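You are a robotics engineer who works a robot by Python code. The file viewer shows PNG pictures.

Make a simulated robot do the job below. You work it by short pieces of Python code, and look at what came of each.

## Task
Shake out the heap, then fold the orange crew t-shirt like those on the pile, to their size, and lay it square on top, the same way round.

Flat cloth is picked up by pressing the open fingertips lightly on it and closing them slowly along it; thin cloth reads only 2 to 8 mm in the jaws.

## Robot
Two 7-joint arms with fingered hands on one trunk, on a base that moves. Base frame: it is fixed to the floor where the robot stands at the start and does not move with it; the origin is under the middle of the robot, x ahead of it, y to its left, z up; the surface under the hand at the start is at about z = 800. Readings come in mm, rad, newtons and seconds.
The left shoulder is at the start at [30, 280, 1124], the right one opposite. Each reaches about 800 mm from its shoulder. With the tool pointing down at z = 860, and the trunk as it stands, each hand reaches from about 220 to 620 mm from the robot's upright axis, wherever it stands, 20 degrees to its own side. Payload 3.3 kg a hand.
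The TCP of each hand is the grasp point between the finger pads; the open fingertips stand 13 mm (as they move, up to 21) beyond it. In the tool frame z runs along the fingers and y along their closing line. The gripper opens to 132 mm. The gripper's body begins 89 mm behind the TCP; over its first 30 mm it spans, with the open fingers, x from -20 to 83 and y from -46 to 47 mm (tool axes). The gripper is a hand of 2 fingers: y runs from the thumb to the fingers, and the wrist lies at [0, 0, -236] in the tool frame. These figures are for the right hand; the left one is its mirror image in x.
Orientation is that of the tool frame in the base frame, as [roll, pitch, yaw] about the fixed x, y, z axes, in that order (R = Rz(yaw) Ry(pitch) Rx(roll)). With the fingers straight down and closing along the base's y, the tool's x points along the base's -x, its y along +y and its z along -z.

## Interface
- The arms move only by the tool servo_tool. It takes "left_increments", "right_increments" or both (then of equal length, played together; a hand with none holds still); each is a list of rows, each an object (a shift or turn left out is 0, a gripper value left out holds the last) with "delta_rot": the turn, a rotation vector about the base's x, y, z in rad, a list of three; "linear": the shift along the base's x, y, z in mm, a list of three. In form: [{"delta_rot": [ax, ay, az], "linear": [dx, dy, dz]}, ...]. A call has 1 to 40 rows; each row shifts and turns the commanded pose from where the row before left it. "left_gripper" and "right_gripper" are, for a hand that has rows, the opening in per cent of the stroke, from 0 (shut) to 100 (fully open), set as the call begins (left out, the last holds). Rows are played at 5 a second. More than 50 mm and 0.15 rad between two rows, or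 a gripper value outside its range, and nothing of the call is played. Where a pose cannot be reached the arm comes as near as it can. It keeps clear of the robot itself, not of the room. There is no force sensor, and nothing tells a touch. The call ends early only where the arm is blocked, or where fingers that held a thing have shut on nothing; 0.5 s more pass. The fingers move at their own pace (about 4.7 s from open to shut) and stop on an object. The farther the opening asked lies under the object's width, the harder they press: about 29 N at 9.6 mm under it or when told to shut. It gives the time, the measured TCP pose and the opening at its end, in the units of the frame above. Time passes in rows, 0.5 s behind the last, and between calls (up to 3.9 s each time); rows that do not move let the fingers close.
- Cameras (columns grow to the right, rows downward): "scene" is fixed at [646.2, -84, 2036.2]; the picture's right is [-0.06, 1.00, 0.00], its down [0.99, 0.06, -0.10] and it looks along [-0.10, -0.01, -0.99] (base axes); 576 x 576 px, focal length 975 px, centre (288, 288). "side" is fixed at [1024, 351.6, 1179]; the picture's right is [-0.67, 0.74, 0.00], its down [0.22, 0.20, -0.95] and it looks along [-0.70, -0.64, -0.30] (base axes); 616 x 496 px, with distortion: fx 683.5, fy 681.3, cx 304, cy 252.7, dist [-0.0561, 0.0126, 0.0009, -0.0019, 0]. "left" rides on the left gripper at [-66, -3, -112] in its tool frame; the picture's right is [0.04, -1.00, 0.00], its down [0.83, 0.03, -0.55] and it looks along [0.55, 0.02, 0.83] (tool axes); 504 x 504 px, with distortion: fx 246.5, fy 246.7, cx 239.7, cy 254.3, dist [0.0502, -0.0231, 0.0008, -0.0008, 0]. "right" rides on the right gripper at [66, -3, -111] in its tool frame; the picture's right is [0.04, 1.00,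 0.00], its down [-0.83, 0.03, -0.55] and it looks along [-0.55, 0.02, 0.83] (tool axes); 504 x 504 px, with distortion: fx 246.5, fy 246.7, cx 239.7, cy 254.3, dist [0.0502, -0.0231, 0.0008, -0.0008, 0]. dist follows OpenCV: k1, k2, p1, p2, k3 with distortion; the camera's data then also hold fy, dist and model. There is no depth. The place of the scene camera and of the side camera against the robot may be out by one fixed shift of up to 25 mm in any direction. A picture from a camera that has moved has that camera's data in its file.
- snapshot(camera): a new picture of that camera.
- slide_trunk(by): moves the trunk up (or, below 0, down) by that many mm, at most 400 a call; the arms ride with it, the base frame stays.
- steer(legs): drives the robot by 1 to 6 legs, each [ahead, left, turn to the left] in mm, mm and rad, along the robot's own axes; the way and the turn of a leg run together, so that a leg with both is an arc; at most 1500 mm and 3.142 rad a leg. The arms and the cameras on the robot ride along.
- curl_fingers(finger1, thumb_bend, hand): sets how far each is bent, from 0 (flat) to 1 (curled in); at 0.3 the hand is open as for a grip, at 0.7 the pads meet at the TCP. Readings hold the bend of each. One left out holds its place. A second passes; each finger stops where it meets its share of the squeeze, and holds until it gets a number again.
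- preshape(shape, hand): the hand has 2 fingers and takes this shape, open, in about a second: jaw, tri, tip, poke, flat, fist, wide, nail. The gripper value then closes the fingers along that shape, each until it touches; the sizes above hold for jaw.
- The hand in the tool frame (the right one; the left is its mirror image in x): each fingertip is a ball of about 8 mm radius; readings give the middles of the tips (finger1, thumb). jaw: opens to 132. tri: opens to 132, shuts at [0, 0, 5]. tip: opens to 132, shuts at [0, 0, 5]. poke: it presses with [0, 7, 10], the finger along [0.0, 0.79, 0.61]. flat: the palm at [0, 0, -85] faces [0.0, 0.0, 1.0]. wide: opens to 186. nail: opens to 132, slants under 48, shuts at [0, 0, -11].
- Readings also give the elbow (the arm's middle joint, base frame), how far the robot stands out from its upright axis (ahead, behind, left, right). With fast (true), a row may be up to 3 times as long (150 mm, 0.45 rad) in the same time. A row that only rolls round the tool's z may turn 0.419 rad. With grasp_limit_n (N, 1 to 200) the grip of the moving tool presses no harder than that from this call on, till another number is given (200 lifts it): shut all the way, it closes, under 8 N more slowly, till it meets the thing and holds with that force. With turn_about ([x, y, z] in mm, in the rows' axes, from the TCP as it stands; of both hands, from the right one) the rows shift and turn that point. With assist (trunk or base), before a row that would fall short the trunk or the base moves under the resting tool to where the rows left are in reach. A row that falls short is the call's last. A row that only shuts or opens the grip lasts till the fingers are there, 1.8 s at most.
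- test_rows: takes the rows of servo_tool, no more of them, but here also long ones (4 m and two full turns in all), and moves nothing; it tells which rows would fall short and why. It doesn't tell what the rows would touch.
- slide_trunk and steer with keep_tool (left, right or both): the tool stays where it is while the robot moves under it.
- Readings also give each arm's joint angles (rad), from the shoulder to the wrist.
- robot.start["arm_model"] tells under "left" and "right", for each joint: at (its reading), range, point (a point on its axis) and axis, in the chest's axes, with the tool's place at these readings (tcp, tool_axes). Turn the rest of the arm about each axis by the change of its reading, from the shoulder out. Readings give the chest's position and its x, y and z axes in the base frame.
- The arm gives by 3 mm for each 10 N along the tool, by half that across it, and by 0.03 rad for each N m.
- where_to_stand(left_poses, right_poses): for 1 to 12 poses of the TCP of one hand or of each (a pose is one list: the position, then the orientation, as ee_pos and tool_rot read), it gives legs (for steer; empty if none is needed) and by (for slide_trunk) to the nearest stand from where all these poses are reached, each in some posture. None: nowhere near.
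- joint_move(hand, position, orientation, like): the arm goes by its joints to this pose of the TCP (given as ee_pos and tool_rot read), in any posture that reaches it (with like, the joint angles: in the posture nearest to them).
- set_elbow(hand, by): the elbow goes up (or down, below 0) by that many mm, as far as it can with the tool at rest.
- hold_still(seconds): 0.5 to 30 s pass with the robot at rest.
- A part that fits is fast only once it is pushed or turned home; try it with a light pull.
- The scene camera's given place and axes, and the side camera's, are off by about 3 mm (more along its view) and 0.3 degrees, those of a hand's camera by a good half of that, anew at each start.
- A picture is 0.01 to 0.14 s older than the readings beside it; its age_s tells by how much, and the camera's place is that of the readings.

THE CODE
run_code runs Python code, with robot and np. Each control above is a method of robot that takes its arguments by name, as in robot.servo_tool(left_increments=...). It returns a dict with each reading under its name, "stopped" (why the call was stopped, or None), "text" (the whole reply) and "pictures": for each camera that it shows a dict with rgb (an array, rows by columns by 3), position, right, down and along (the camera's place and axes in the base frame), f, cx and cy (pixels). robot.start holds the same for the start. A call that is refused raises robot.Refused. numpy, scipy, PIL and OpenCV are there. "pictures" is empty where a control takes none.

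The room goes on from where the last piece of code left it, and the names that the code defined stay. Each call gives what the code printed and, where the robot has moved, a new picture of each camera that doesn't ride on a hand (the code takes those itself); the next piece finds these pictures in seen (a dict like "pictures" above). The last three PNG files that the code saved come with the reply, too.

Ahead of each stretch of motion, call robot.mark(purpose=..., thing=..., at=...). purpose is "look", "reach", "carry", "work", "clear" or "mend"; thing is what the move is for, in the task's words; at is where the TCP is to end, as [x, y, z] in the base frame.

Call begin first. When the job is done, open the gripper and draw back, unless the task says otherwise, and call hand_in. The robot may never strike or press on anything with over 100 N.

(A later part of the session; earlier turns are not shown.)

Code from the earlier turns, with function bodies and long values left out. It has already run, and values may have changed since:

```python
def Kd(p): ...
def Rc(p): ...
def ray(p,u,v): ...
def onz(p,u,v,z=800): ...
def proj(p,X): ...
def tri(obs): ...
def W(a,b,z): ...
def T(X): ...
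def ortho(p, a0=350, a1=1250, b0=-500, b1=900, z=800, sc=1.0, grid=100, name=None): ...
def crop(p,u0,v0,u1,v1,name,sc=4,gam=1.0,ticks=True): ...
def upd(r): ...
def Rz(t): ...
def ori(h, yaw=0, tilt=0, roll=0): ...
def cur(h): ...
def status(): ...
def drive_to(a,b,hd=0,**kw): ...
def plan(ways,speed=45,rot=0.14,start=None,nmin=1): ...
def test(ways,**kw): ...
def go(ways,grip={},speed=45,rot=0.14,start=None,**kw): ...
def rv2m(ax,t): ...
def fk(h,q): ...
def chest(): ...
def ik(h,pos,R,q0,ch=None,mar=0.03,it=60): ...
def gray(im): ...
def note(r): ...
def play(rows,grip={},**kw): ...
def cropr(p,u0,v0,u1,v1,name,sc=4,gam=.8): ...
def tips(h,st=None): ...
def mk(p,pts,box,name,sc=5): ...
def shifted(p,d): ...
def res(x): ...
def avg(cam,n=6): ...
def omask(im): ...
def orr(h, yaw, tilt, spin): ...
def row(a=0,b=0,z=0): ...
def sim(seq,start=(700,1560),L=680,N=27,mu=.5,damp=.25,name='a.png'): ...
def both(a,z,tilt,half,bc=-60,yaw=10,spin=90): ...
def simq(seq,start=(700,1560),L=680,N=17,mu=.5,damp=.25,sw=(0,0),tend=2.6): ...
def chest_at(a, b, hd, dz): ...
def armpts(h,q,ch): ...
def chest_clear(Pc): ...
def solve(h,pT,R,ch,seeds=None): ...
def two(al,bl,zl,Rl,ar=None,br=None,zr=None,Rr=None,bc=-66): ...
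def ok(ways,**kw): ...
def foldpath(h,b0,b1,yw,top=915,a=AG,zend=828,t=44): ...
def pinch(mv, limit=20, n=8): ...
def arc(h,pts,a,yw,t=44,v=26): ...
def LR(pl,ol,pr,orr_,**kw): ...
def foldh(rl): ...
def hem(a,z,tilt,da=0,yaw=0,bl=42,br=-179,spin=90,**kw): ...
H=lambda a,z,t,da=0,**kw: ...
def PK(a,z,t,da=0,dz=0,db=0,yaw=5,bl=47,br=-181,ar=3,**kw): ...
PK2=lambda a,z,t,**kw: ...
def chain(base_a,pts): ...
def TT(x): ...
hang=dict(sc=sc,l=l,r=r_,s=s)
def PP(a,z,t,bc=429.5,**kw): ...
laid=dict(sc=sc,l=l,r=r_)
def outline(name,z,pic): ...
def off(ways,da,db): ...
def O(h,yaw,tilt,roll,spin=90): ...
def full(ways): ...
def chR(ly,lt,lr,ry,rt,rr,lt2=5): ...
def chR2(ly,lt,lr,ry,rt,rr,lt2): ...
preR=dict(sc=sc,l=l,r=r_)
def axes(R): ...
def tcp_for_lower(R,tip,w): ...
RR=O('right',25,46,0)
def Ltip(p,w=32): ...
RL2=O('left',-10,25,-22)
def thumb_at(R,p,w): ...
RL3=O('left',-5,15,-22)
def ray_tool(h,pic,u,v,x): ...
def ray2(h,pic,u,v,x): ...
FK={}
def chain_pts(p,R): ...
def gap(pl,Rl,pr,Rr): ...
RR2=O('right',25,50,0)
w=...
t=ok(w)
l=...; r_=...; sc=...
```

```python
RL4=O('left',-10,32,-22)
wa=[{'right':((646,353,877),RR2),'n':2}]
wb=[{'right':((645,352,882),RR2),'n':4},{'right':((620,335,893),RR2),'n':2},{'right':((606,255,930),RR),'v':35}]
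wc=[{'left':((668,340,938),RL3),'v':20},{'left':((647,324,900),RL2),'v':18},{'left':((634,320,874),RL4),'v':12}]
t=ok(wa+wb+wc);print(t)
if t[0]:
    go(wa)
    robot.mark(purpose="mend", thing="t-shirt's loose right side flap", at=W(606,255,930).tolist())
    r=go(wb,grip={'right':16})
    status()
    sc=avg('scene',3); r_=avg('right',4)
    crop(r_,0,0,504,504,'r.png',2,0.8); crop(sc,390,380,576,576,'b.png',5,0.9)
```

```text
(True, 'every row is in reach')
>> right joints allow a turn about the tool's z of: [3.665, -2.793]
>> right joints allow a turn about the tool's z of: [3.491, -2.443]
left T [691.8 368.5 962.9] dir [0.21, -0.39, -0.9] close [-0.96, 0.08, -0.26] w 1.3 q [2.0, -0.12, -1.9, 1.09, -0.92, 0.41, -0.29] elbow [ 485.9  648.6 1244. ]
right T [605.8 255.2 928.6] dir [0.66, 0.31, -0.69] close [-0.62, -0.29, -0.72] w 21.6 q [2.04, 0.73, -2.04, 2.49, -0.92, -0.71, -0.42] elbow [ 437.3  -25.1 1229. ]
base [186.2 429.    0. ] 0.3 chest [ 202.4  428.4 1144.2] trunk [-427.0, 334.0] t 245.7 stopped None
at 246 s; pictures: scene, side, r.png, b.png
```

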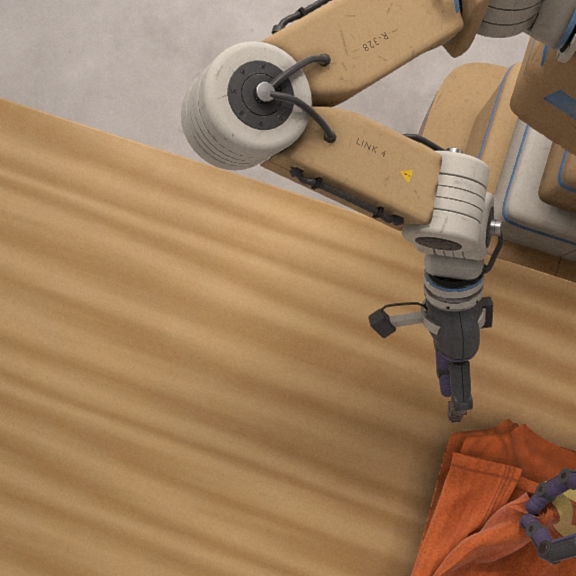

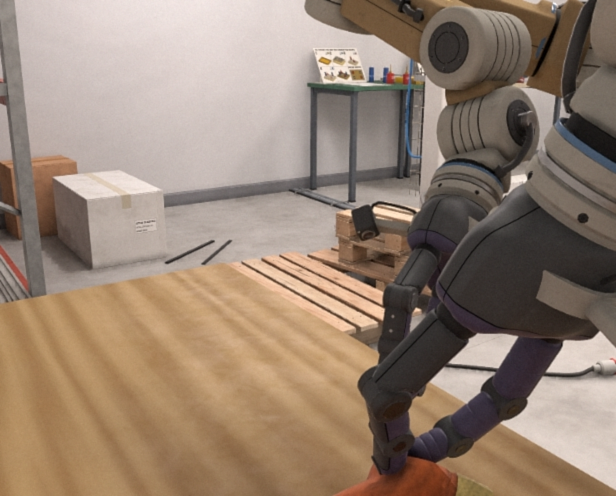

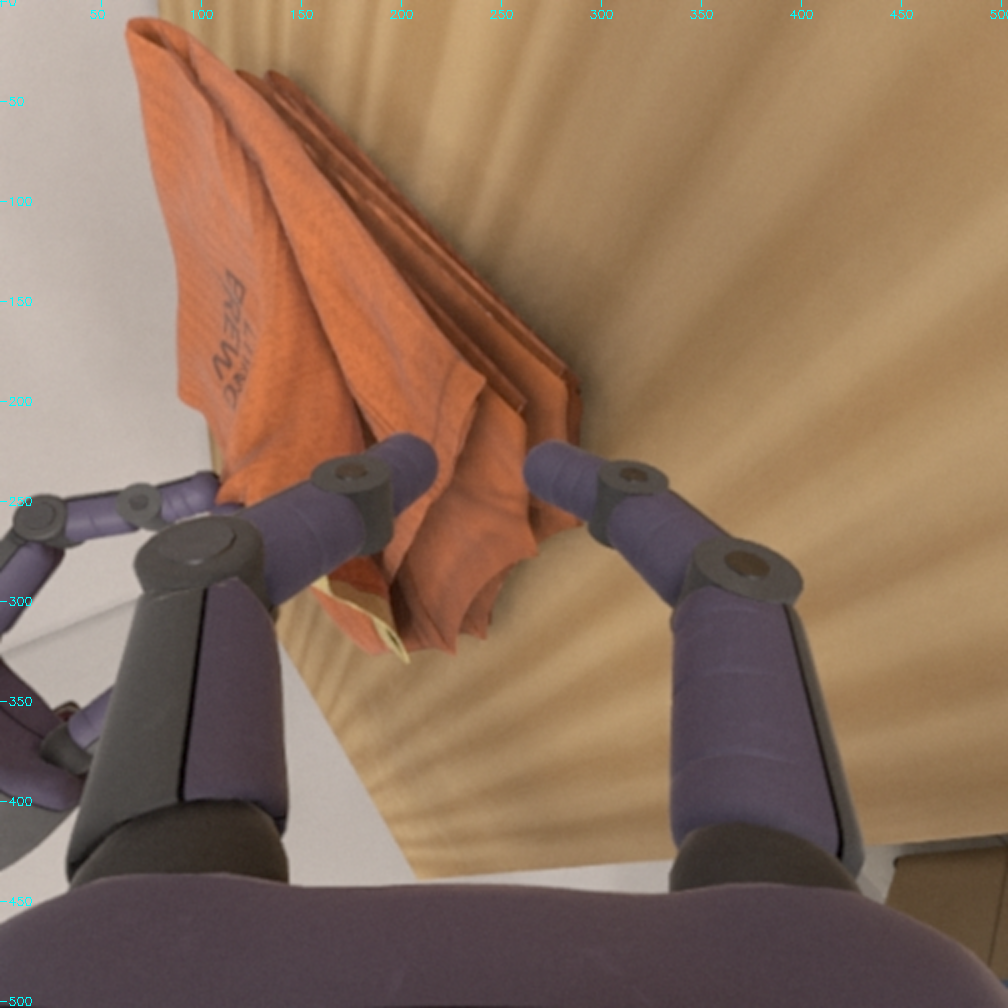

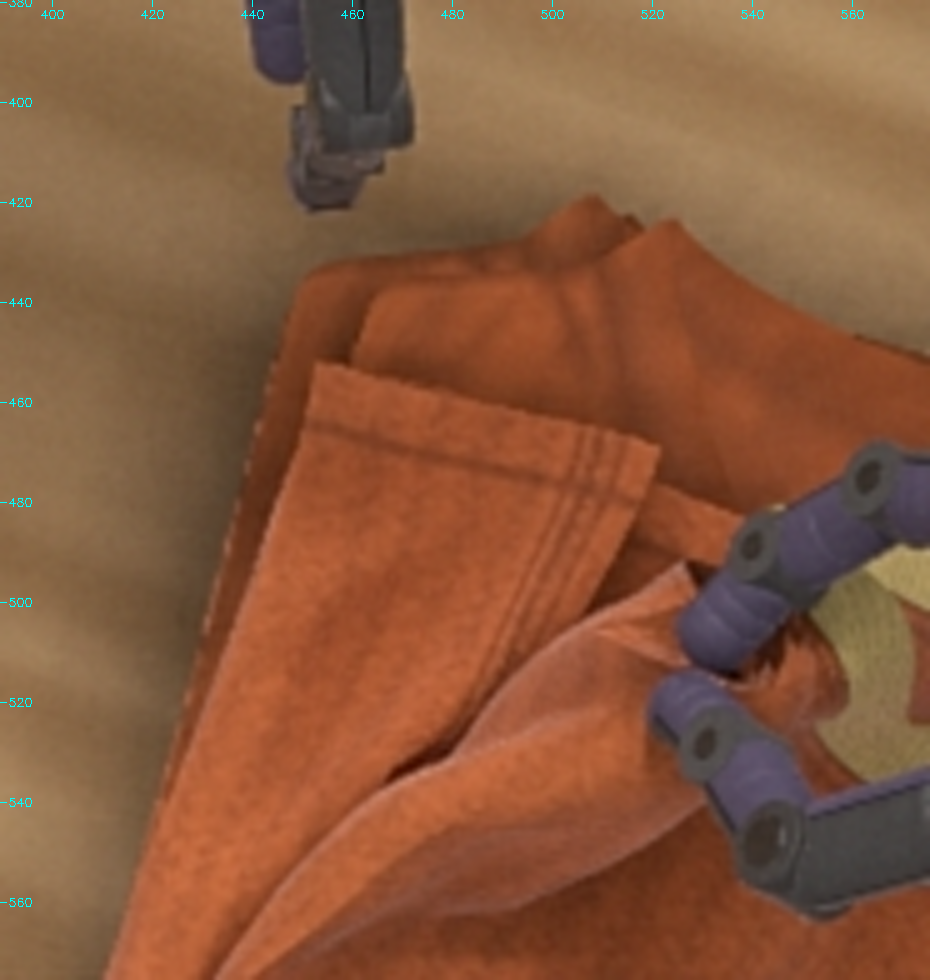

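```python
wc=[{'left':((668,340,938),RL3),'v':20},{'left':((646,323,900),RL2),'v':18},{'left':((632,319,874),RL4),'v':12}]
print(gap((632,319,874),RL4,(606,255,930),RR))
t=ok(wc);print(t)
if t[0]:
    robot.mark(purpose="mend", thing="t-shirt's right shoulder", at=W(632,319,874).tolist())
    r=go(wc)
    status()
    print([T(x).round(1) for x in tips('left')])
    sc=avg('scene',3); l=avg('left',3); r_=avg('right',4)
    crop(r_,0,0,504,504,'r.png',2,0.8); crop(l,0,0,504,504,'l.png',2,1.0); crop(sc,390,380,576,576,'b.png',5,0.9)
```

```text
(np.float64(77.5), array([643., 327., 908.]), array([615., 259., 933.]))
(True, 'every row is in reach')
>> left joints allow a turn about the tool's z of: [1.047, -4.014]
left T [631.6 318.9 874.1] dir [0.42, -0.46, -0.78] close [-0.83, 0.15, -0.53] w 1.3 q [1.84, -0.14, -1.97, 1.57, -0.71, -0.3, -0.16] elbow [ 497.3  644.3 1199. ]
right T [605.9 254.8 929. ] dir [0.66, 0.31, -0.69] close [-0.62, -0.29, -0.72] w 21.6 q [2.03, 0.73, -2.04, 2.49, -0.92, -0.71, -0.43] elbow [ 436.3  -25.4 1229. ]
base [186.3 428.9   0. ] 0.3 chest [ 202.3  428.5 1144.8] trunk [-427.0, 334.0] t 247.9 stopped None
[array([630.5, 318.2, 869.9]), array([645.6, 314.3, 877.8])]
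at 248 s; pictures: scene, side, r.png, l.png, b.png
```

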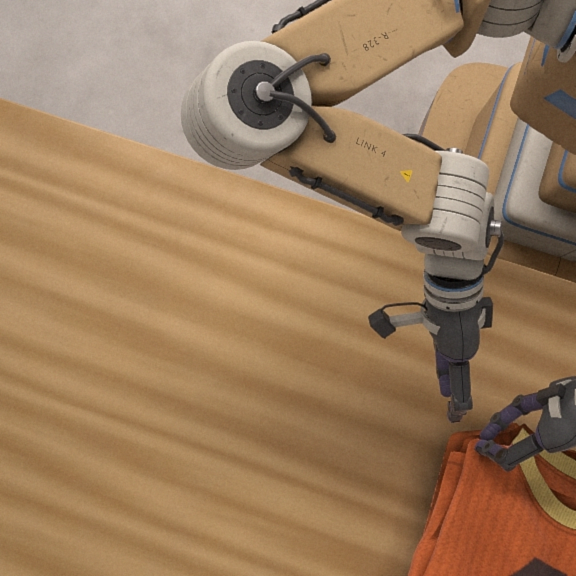

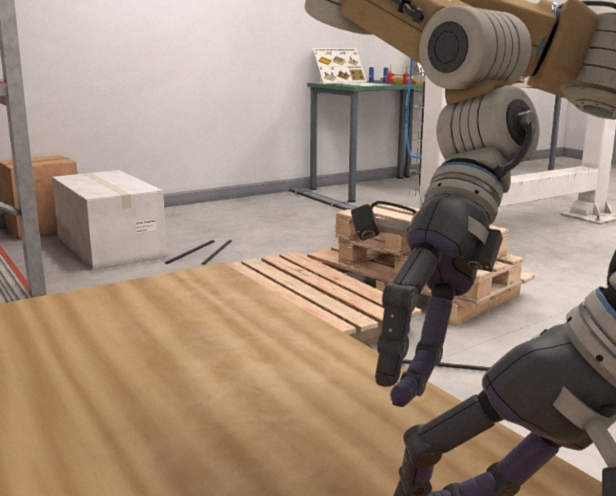

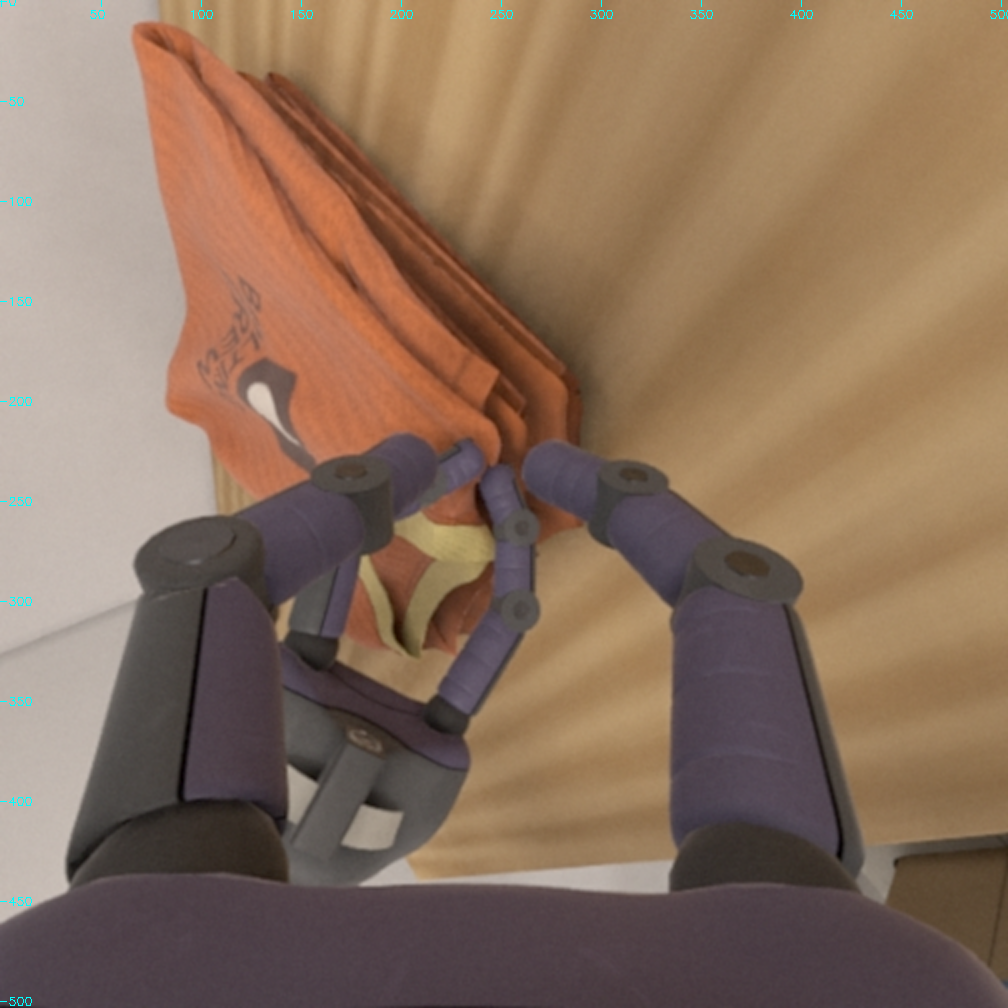

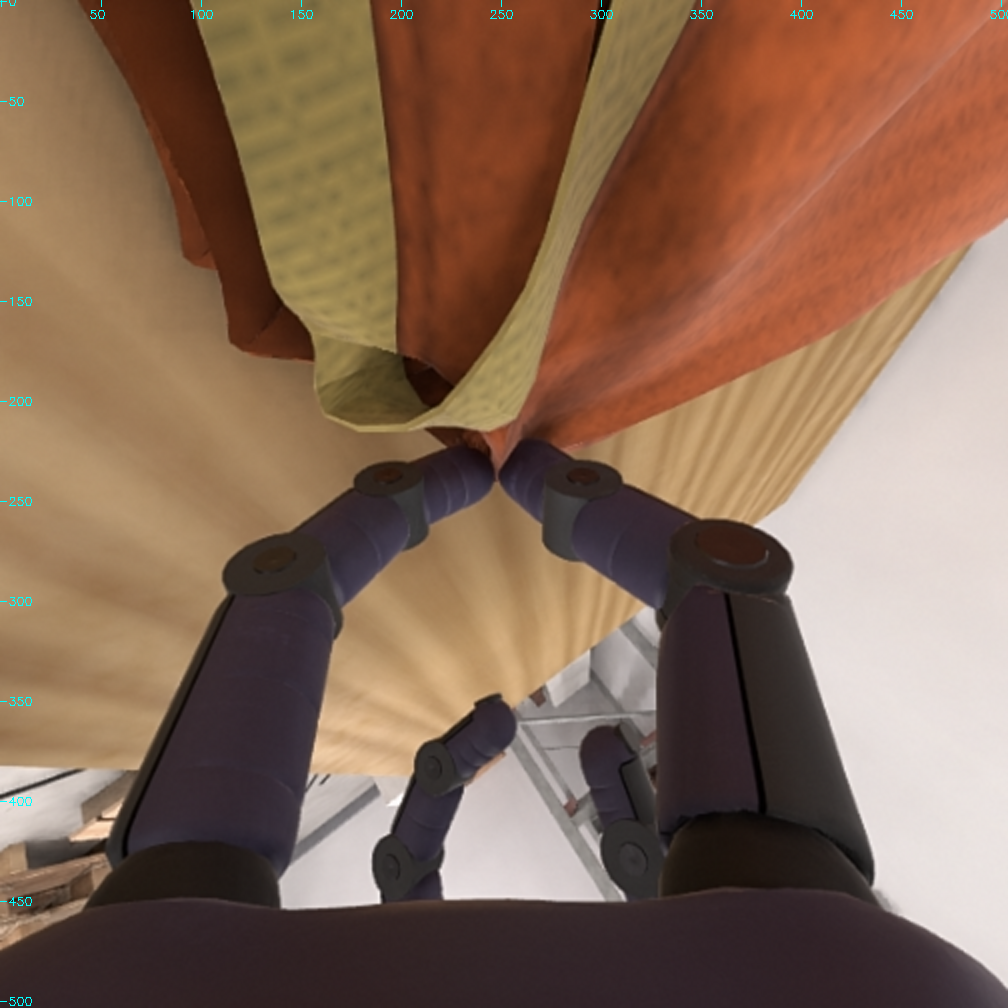

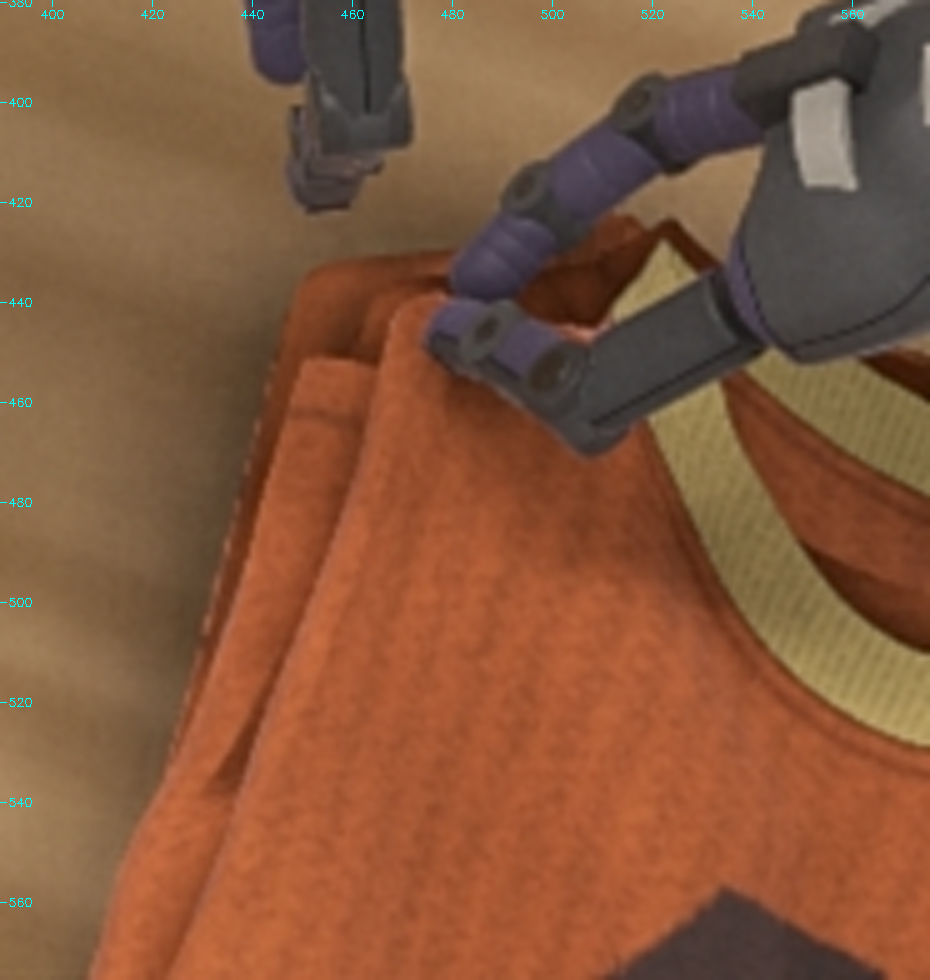

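```python
LL=O('left',-25,46,0); LR=O('right',5,20,22)
w=[{'left':((634,319,879),RL4),'n':4},
   {'left':((614,332,905),RL4),'right':((606,250,945),RR),'n':2},
   {'left':((606,450,955),O('left',-18,38,-10)),'right':((625,320,985),O('right',15,32,10)),'v':42},
   {'left':((606,560,935),LL),'right':((640,425,985),LR),'v':42},
   {'left':((612,606,905),LL),'right':((645,474,978),LR),'v':30}]
t=ok(w);print(t)
for x in w[1:]: print(gap(x['left'][0],x['left'][1],x['right'][0],x['right'][1])[0])
if t[0]:
    robot.mark(purpose="mend", thing="t-shirt's loose left side flap", at=W(612,606,905).tolist())
    r=go(w,grip={'left':24,'right':24})
    status()
    sc=avg('scene',3); l=avg('left',5); r_=avg('right',4)
    preL=dict(sc=sc,l=l,r=r_)
    crop(r_,0,0,504,504,'r.png',2,0.9); crop(l,0,0,504,504,'l.png',2,0.9); crop(sc,390,380,576,576,'b.png',5,0.9)
```

```text
(True, 'every row is in reach')
84.9
127.6
136.5
135.2
>> left joints allow a turn about the tool's z of: [2.443, -3.491] | right joints allow a turn about the tool's z of: [3.316, -3.316]
left T [612.3 606.4 904.4] dir [0.65, -0.31, -0.69] close [-0.63, 0.29, -0.72] w 33.0 q [1.97, 0.74, -2.12, 2.43, -0.77, -0.77, -0.58] elbow [ 439.2  888.6 1213. ]
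right T [645.5 473.7 977.9] dir [0.28, 0.4, -0.87] close [-0.94, -0.09, -0.34] w 31.5 q [2.07, 0.06, -1.82, 1.55, -0.92, 0.16, -0.11] elbow [ 483.9  161.6 1268. ]
base [186.3 428.9   0. ] 0.3 chest [ 202.4  431.3 1145.5] trunk [-427.0, 334.0] t 252.5 stopped None
at 252 s; pictures: scene, side, r.png, l.png, b.png
```

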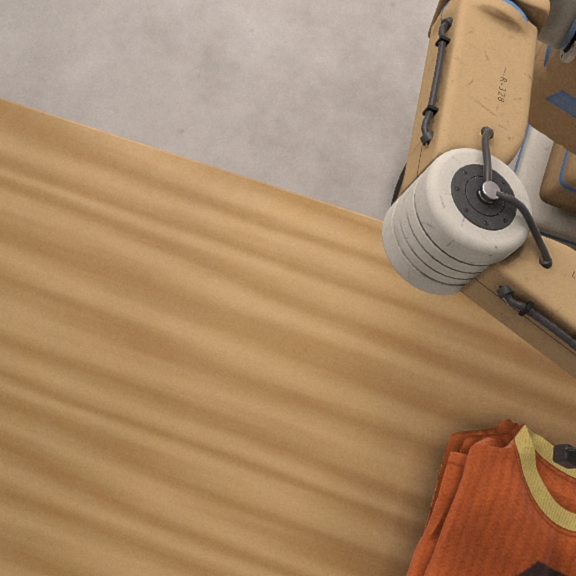

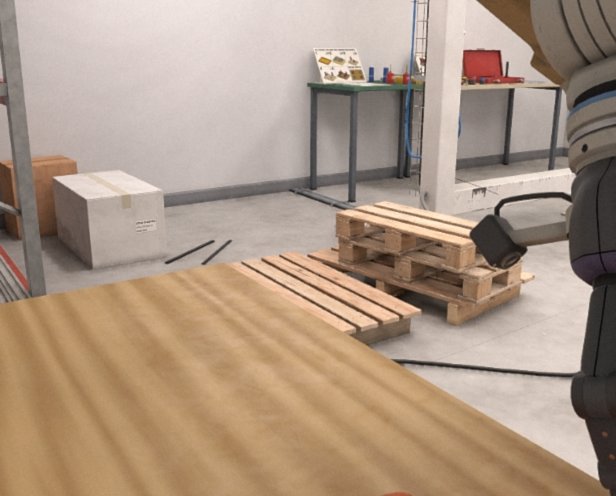

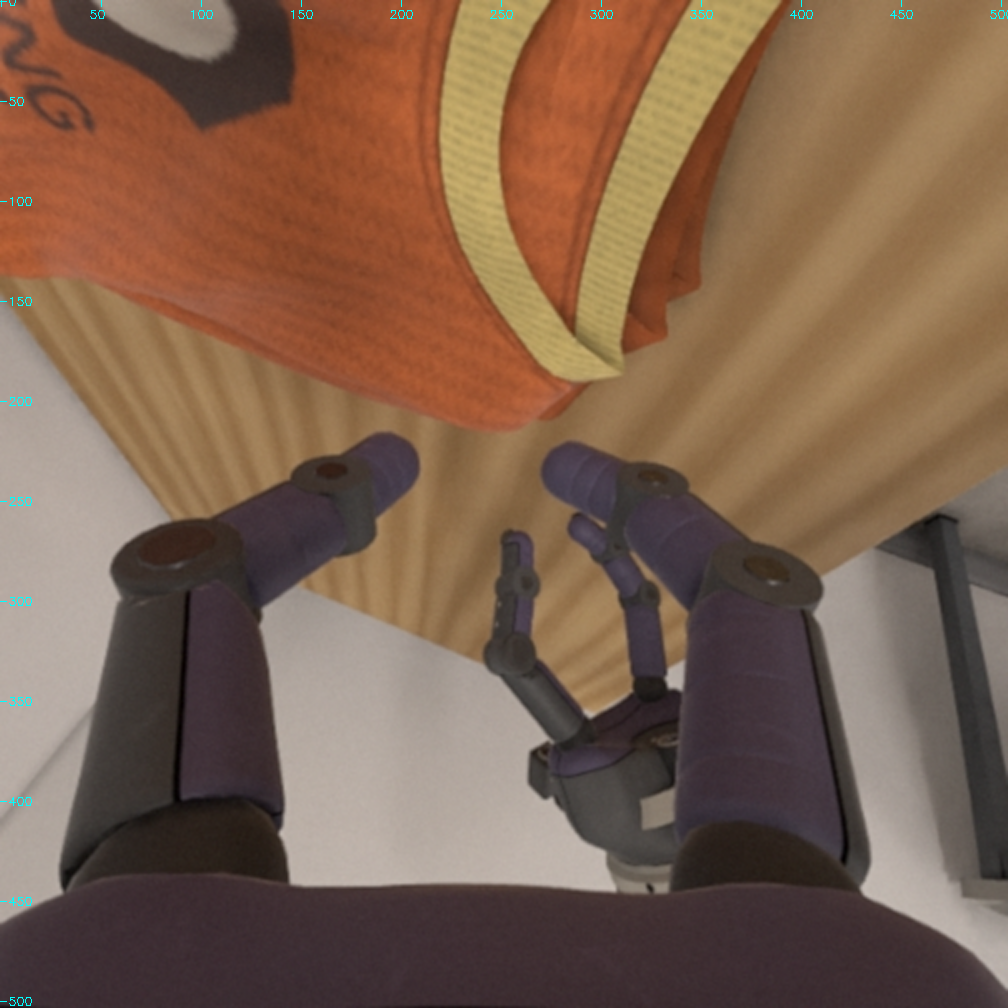

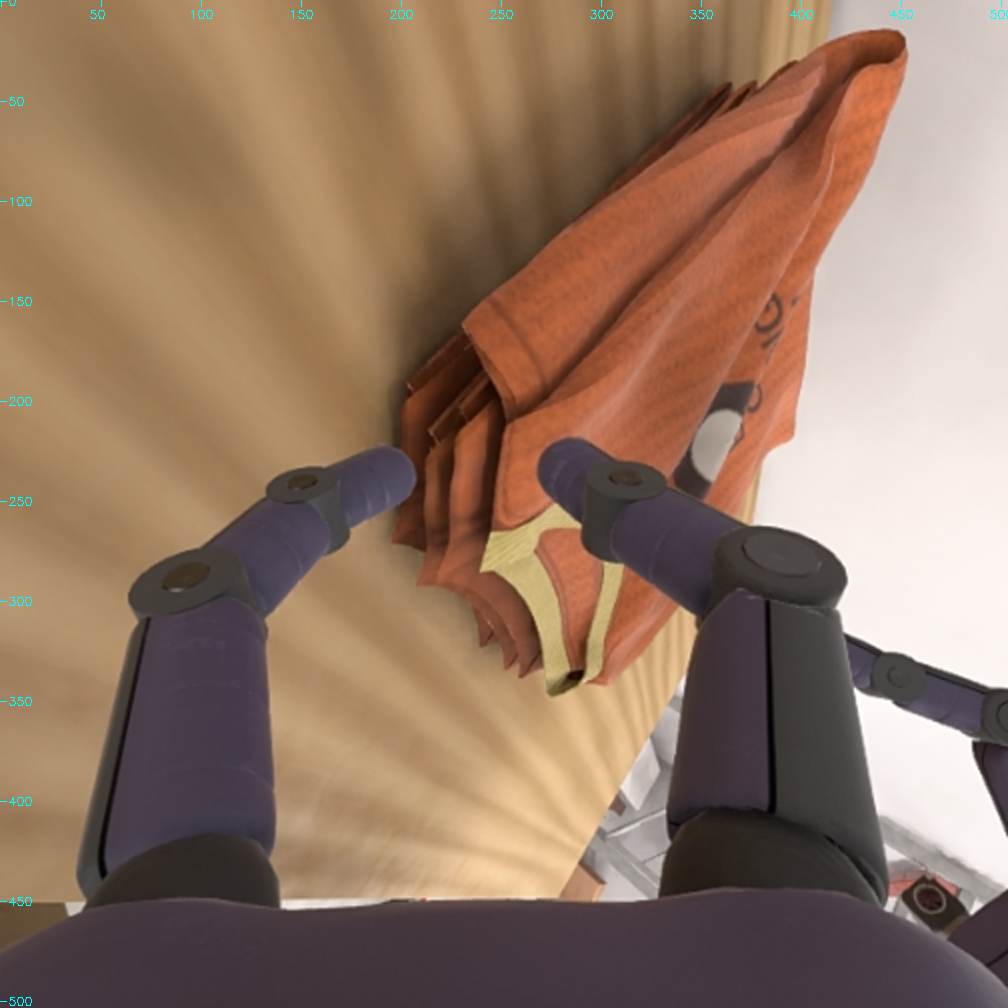

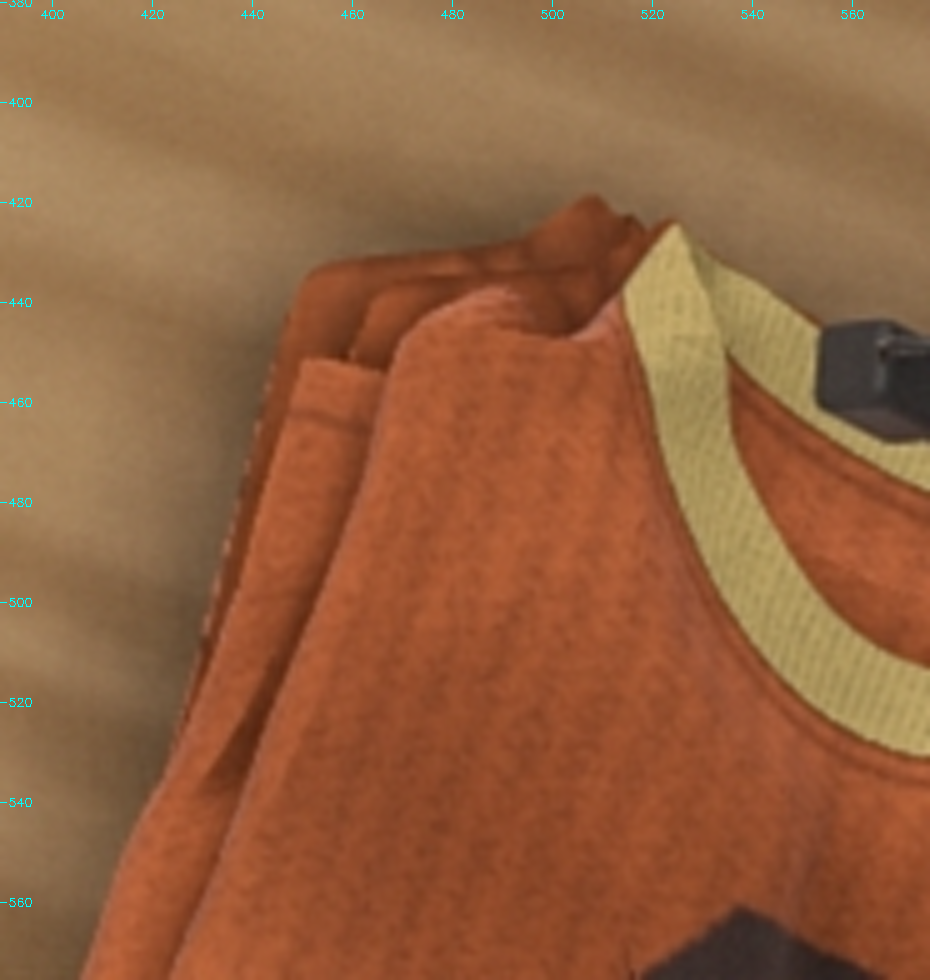

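```python
crop(l,185,135,305,305,'a.png',7,0.8)
crop(r_,200,130,360,230,'c.png',7,1.0)
l0=laid['l']
for nm,obs in dict(
  fold_corner=[(l,231,161),(l0,100,123)],
  hemline_fold=[(l,244,148),(l0,111,118)],
  flap_under=[(l,253,208),(l0,97,143)],
  shoulder=[(l,253,212),(l0,88,150)],
  shoulder2=[(l,253,212),(r_,262,212)],
  collar_base=[(l,245,265),(r_,291,190)],
  collar_tip=[(l,240,285),(r_,311,186)],
  pile_tip=[(l,208,291),(r_,349,143)],
  pile_tipb=[(l,225,283),(r_,333,167)],
  pile_sh=[(l,228,226),(r_,276,209)],
  ).items():
    X,e=TT(tri(obs)); print(nm,X,e)
for z in(845,855,865): print(z,[T(onz(l,u,v,z)).round(0).tolist() for u,v in [(231,161),(243,185),(253,208),(253,212)]])
```

```text
fold_corner [673.2 594.7 837.4] [6.0, 6.0]
hemline_fold [686.6 597.8 841.5] [5.5, 5.5]
flap_under [661.  572.9 861.6] [0.5, 0.5]
shoulder [653.4 571.5 866.8] [3.9, 3.9]
shoulder2 [654.5 570.4 862. ] [3.9, 3.9]
collar_base [630.6 529.3 859.2] [0.4, 0.4]
collar_tip [615.4 517.  860. ] [0.8, 0.8]
pile_tip [597.8 492.9 816.9] [1.0, 1.0]
pile_tipb [607.3 507.  838.8] [5.2, 5.2]
pile_sh [638.7 568.5 850.2] [0.9, 0.9]
845 [[671.0, 605.0, 845.0], [673.0, 581.0, 845.0], [673.0, 555.0, 845.0], [672.0, 551.0, 845.0]]
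855 [[663.0, 612.0, 855.0], [665.0, 590.0, 855.0], [666.0, 565.0, 855.0], [664.0, 562.0, 855.0]]
865 [[656.0, 619.0, 865.0], [658.0, 599.0, 865.0], [658.0, 576.0, 865.0], [657.0, 573.0, 865.0]]
at 252 s; pictures: a.png, c.png
```

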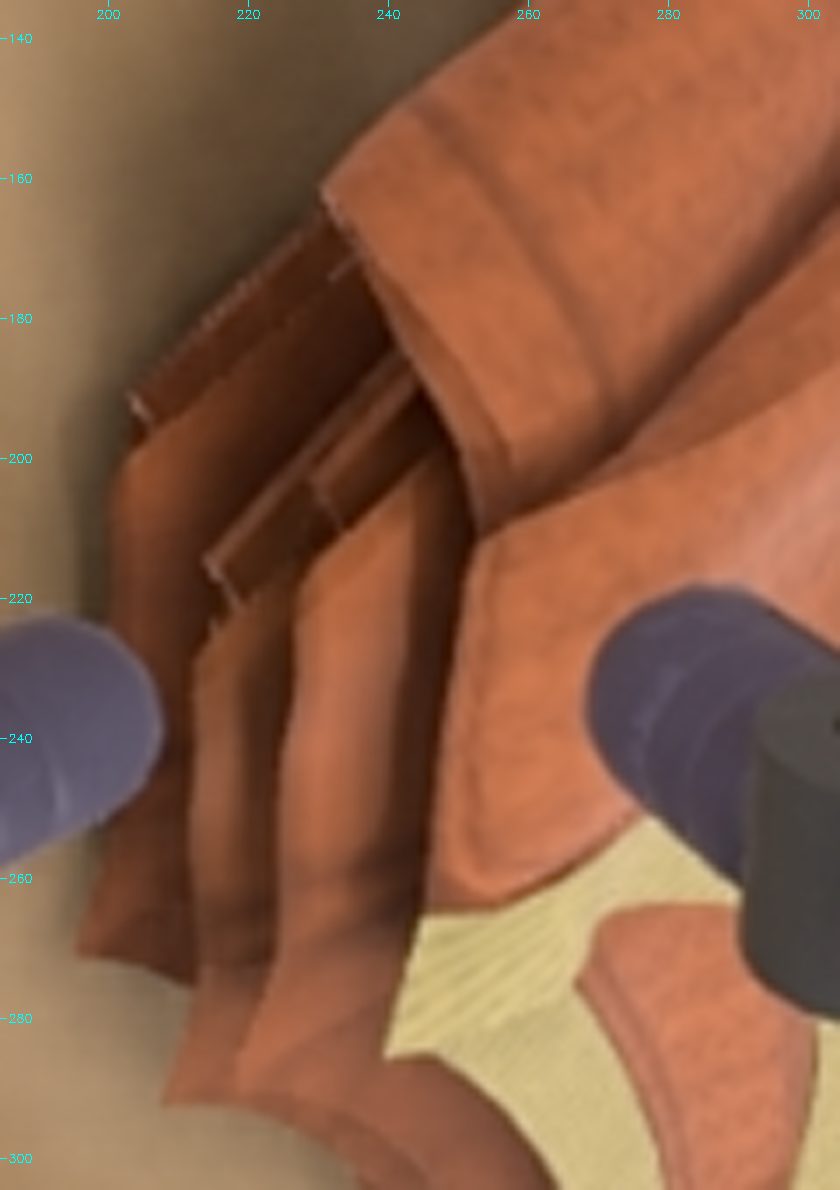

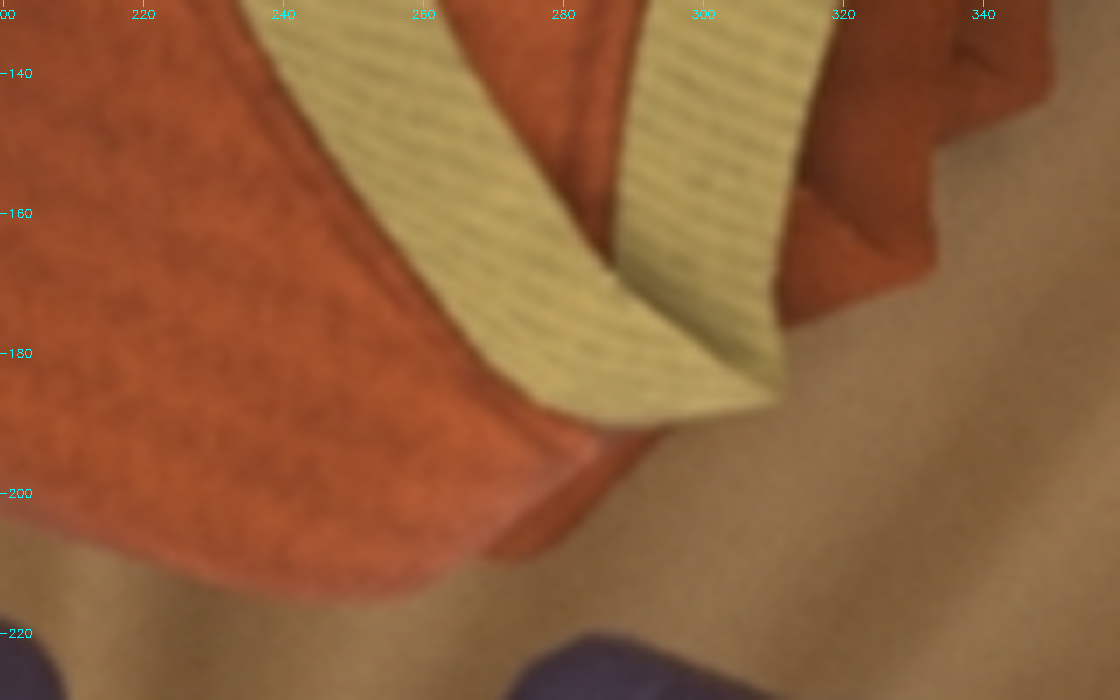

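```python
LRa=O('right',10,35,22)
def Rt(p,w=32,R=None): return tuple(tcp_for_lower(LRa if R is None else R,p,w))
w=[{'right':(Rt((600,505,880)),LRa),'v':30},
   {'right':(Rt((602,511,851)),LRa),'n':2},
   {'right':(Rt((618,521,852)),LRa),'n':3},
   {'right':(Rt((636,532,857)),LRa),'n':3}]
for x in w: print(np.round(x['right'][0]),gap((612,606,905),LL,x['right'][0],LRa)[0])
t=ok(w+[{'right':((688,487,962),O('right',5,15,22))}]);print(t)
if t[0]:
    robot.mark(purpose="mend", thing="t-shirt's left shoulder", at=W(*w[-1]['right'][0]).tolist())
    r=go(w)
    status()
    print([T(x).round(1) for x in tips('right')])
    l=avg('left',4); r_=avg('right',4)
    crop(r_,130,110,370,330,'r.png',4,0.9); crop(l,150,120,350,360,'l.png',4,0.85)
```

```text
[617. 506. 898.] 92.9
[619. 512. 869.] 94.4
[635. 522. 870.] 87.6
[653. 533. 875.] 83.3
(True, 'every row is in reach')
>> right joints allow a turn about the tool's z of: [4.189, -1.222]
left T [612.3 605.6 905. ] dir [0.65, -0.31, -0.69] close [-0.63, 0.29, -0.72] w 33.0 q [1.97, 0.74, -2.12, 2.42, -0.77, -0.77, -0.58] elbow [ 439.4  887.6 1213. ]
right T [651.4 532.4 878.2] dir [0.45, 0.46, -0.76] close [-0.81, -0.15, -0.57] w 30.4 q [1.83, -0.1, -1.97, 1.55, -0.69, -0.32, -0.24] elbow [ 501.4  205.3 1195. ]
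base [186.3 428.9   0. ] 0.3 chest [ 201.   431.3 1144.9] trunk [-427.0, 334.0] t 255.4 stopped None
[array([633.9, 532. , 859.8]), array([672.6, 538.6, 887.7])]
at 255 s; pictures: scene, side, r.png, l.png
```

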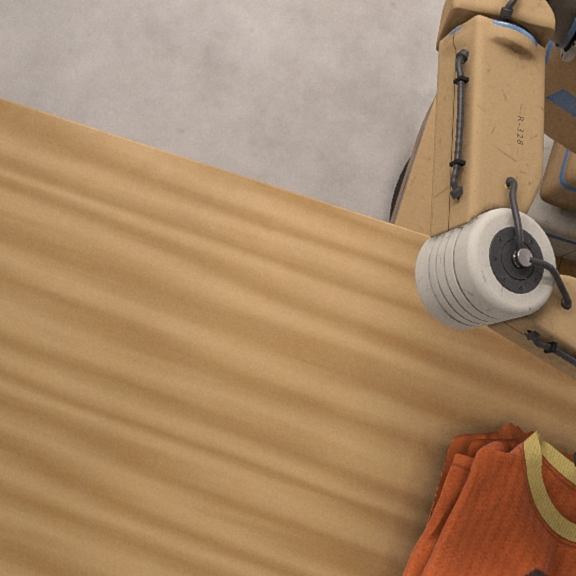

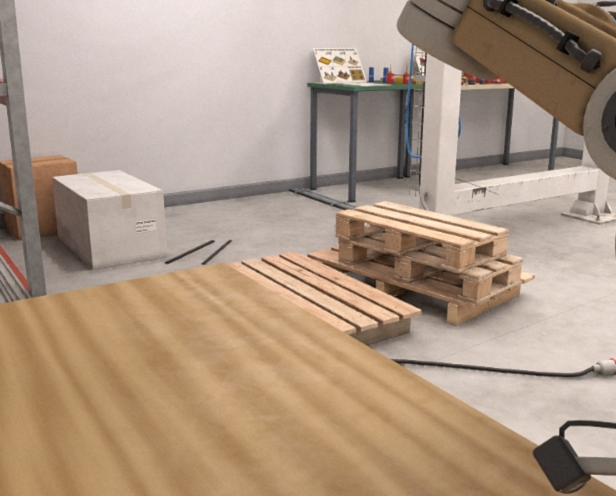

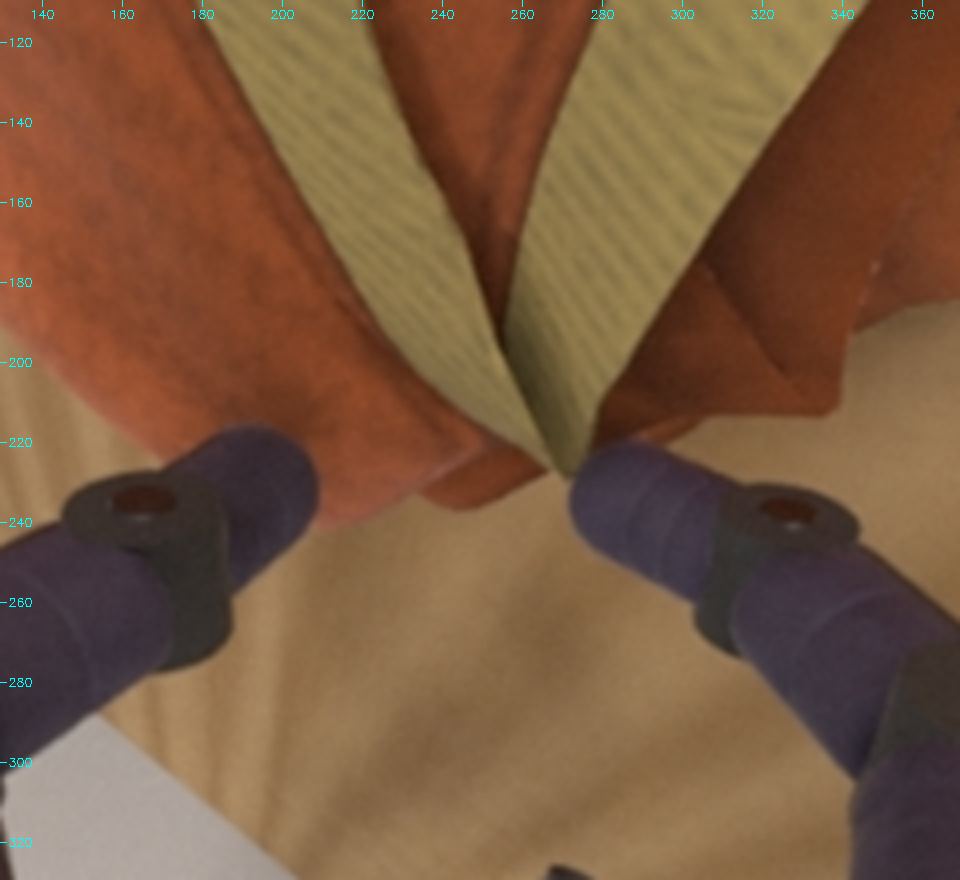

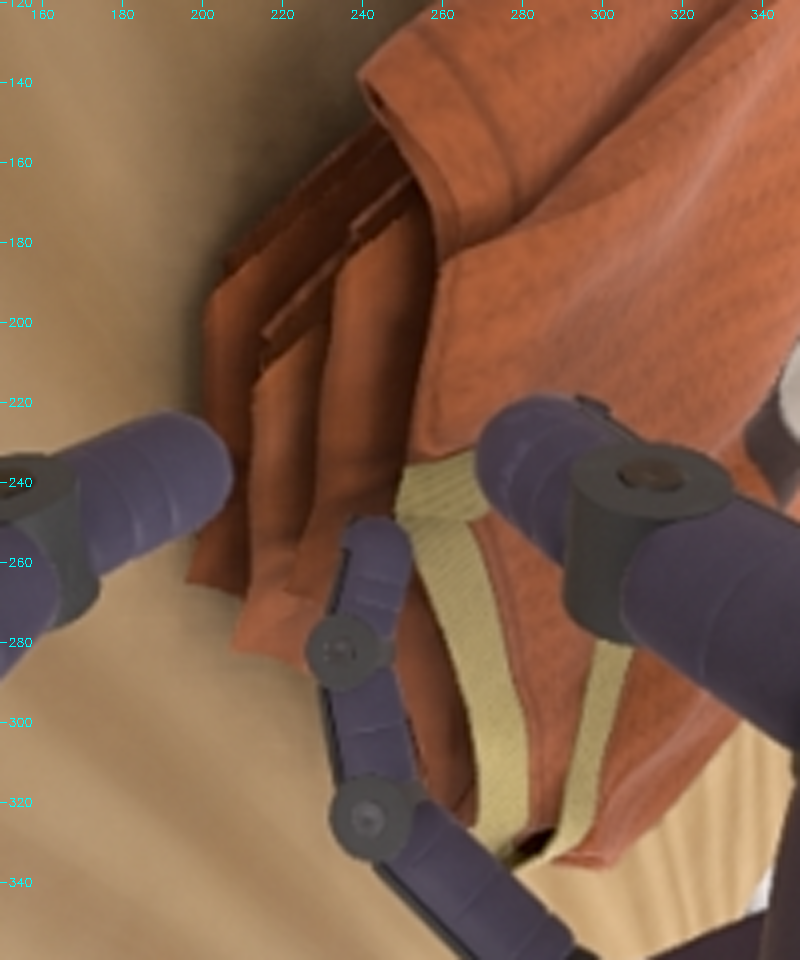

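```python
sc=avg('scene',4)
crop(sc,390,400,576,576,'b.png',5,0.8)
crop(hang['sc'],390,400,576,576,'b0.png',5,0.8)
lp=preL['l']
for nm,z,a_,b_ in [('tip1',803,(196,270),(196,264.5)),('tip2',817,(208,291),(207.5,281.5)),('tip3',839,(218,288),(220.5,268)),
                 ('sh1',815,(201,203),(201,193)),('sh2',833,(213,229),(213,215)),('sh3',850,(228,218),(234,186)),
                 ('hemfold',838,(231,161),(239,138)),('shoulder',864,(253,212),(260,185)),('collar',860,(240,285),(249,249))]:
    A=T(onz(lp,*a_,z));B=T(onz(l,*b_,z));print(nm,A.round(0),B.round(0),(B-A).round(0))
crop(l,0,0,504,504,'l.png',2,0.9)
```

```text
tip1 [607. 513. 803.] [1260707.     518.     803.] [1260101.       4.       0.]
tip2 [1.3e+06 8.9e+08 8.2e+02] [3.0e+11 9.0e+08 8.2e+02] [3.0e+11 1.1e+07 0.0e+00]
tip3 [3.1e+11 2.1e+14 8.4e+02] [7.6e+16 2.2e+14 8.4e+02] [7.6e+16 5.2e+12 0.0e+00]
sh1 [8.4e+16 5.8e+19 8.2e+02] [2.3e+22 5.9e+19 8.2e+02] [2.3e+22 5.0e+17 0.0e+00]
sh2 [2.3e+22 1.8e+25 8.3e+02] [7.0e+27 1.8e+25 8.3e+02] [7.0e+27 2.2e+23 0.0e+00]
sh3 [7.0e+27 5.4e+30 8.5e+02] [2.2e+33 5.5e+30 8.5e+02] [2.2e+33 1.5e+29 0.0e+00]
hemfold [2.2e+33 1.8e+36 8.4e+02] [7.3e+38 1.8e+36 8.4e+02] [7.3e+38 3.8e+34 0.0e+00]
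shoulder [6.8e+38 5.7e+41 8.6e+02] [2.3e+44 5.9e+41 8.6e+02] [2.3e+44 1.4e+40 0.0e+00]
collar [2.0e+44 1.7e+47 8.6e+02] [6.0e+49 1.7e+47 8.6e+02] [6.e+49 7.e+45 0.e+00]
at 255 s; pictures: b.png, b0.png, l.png
```

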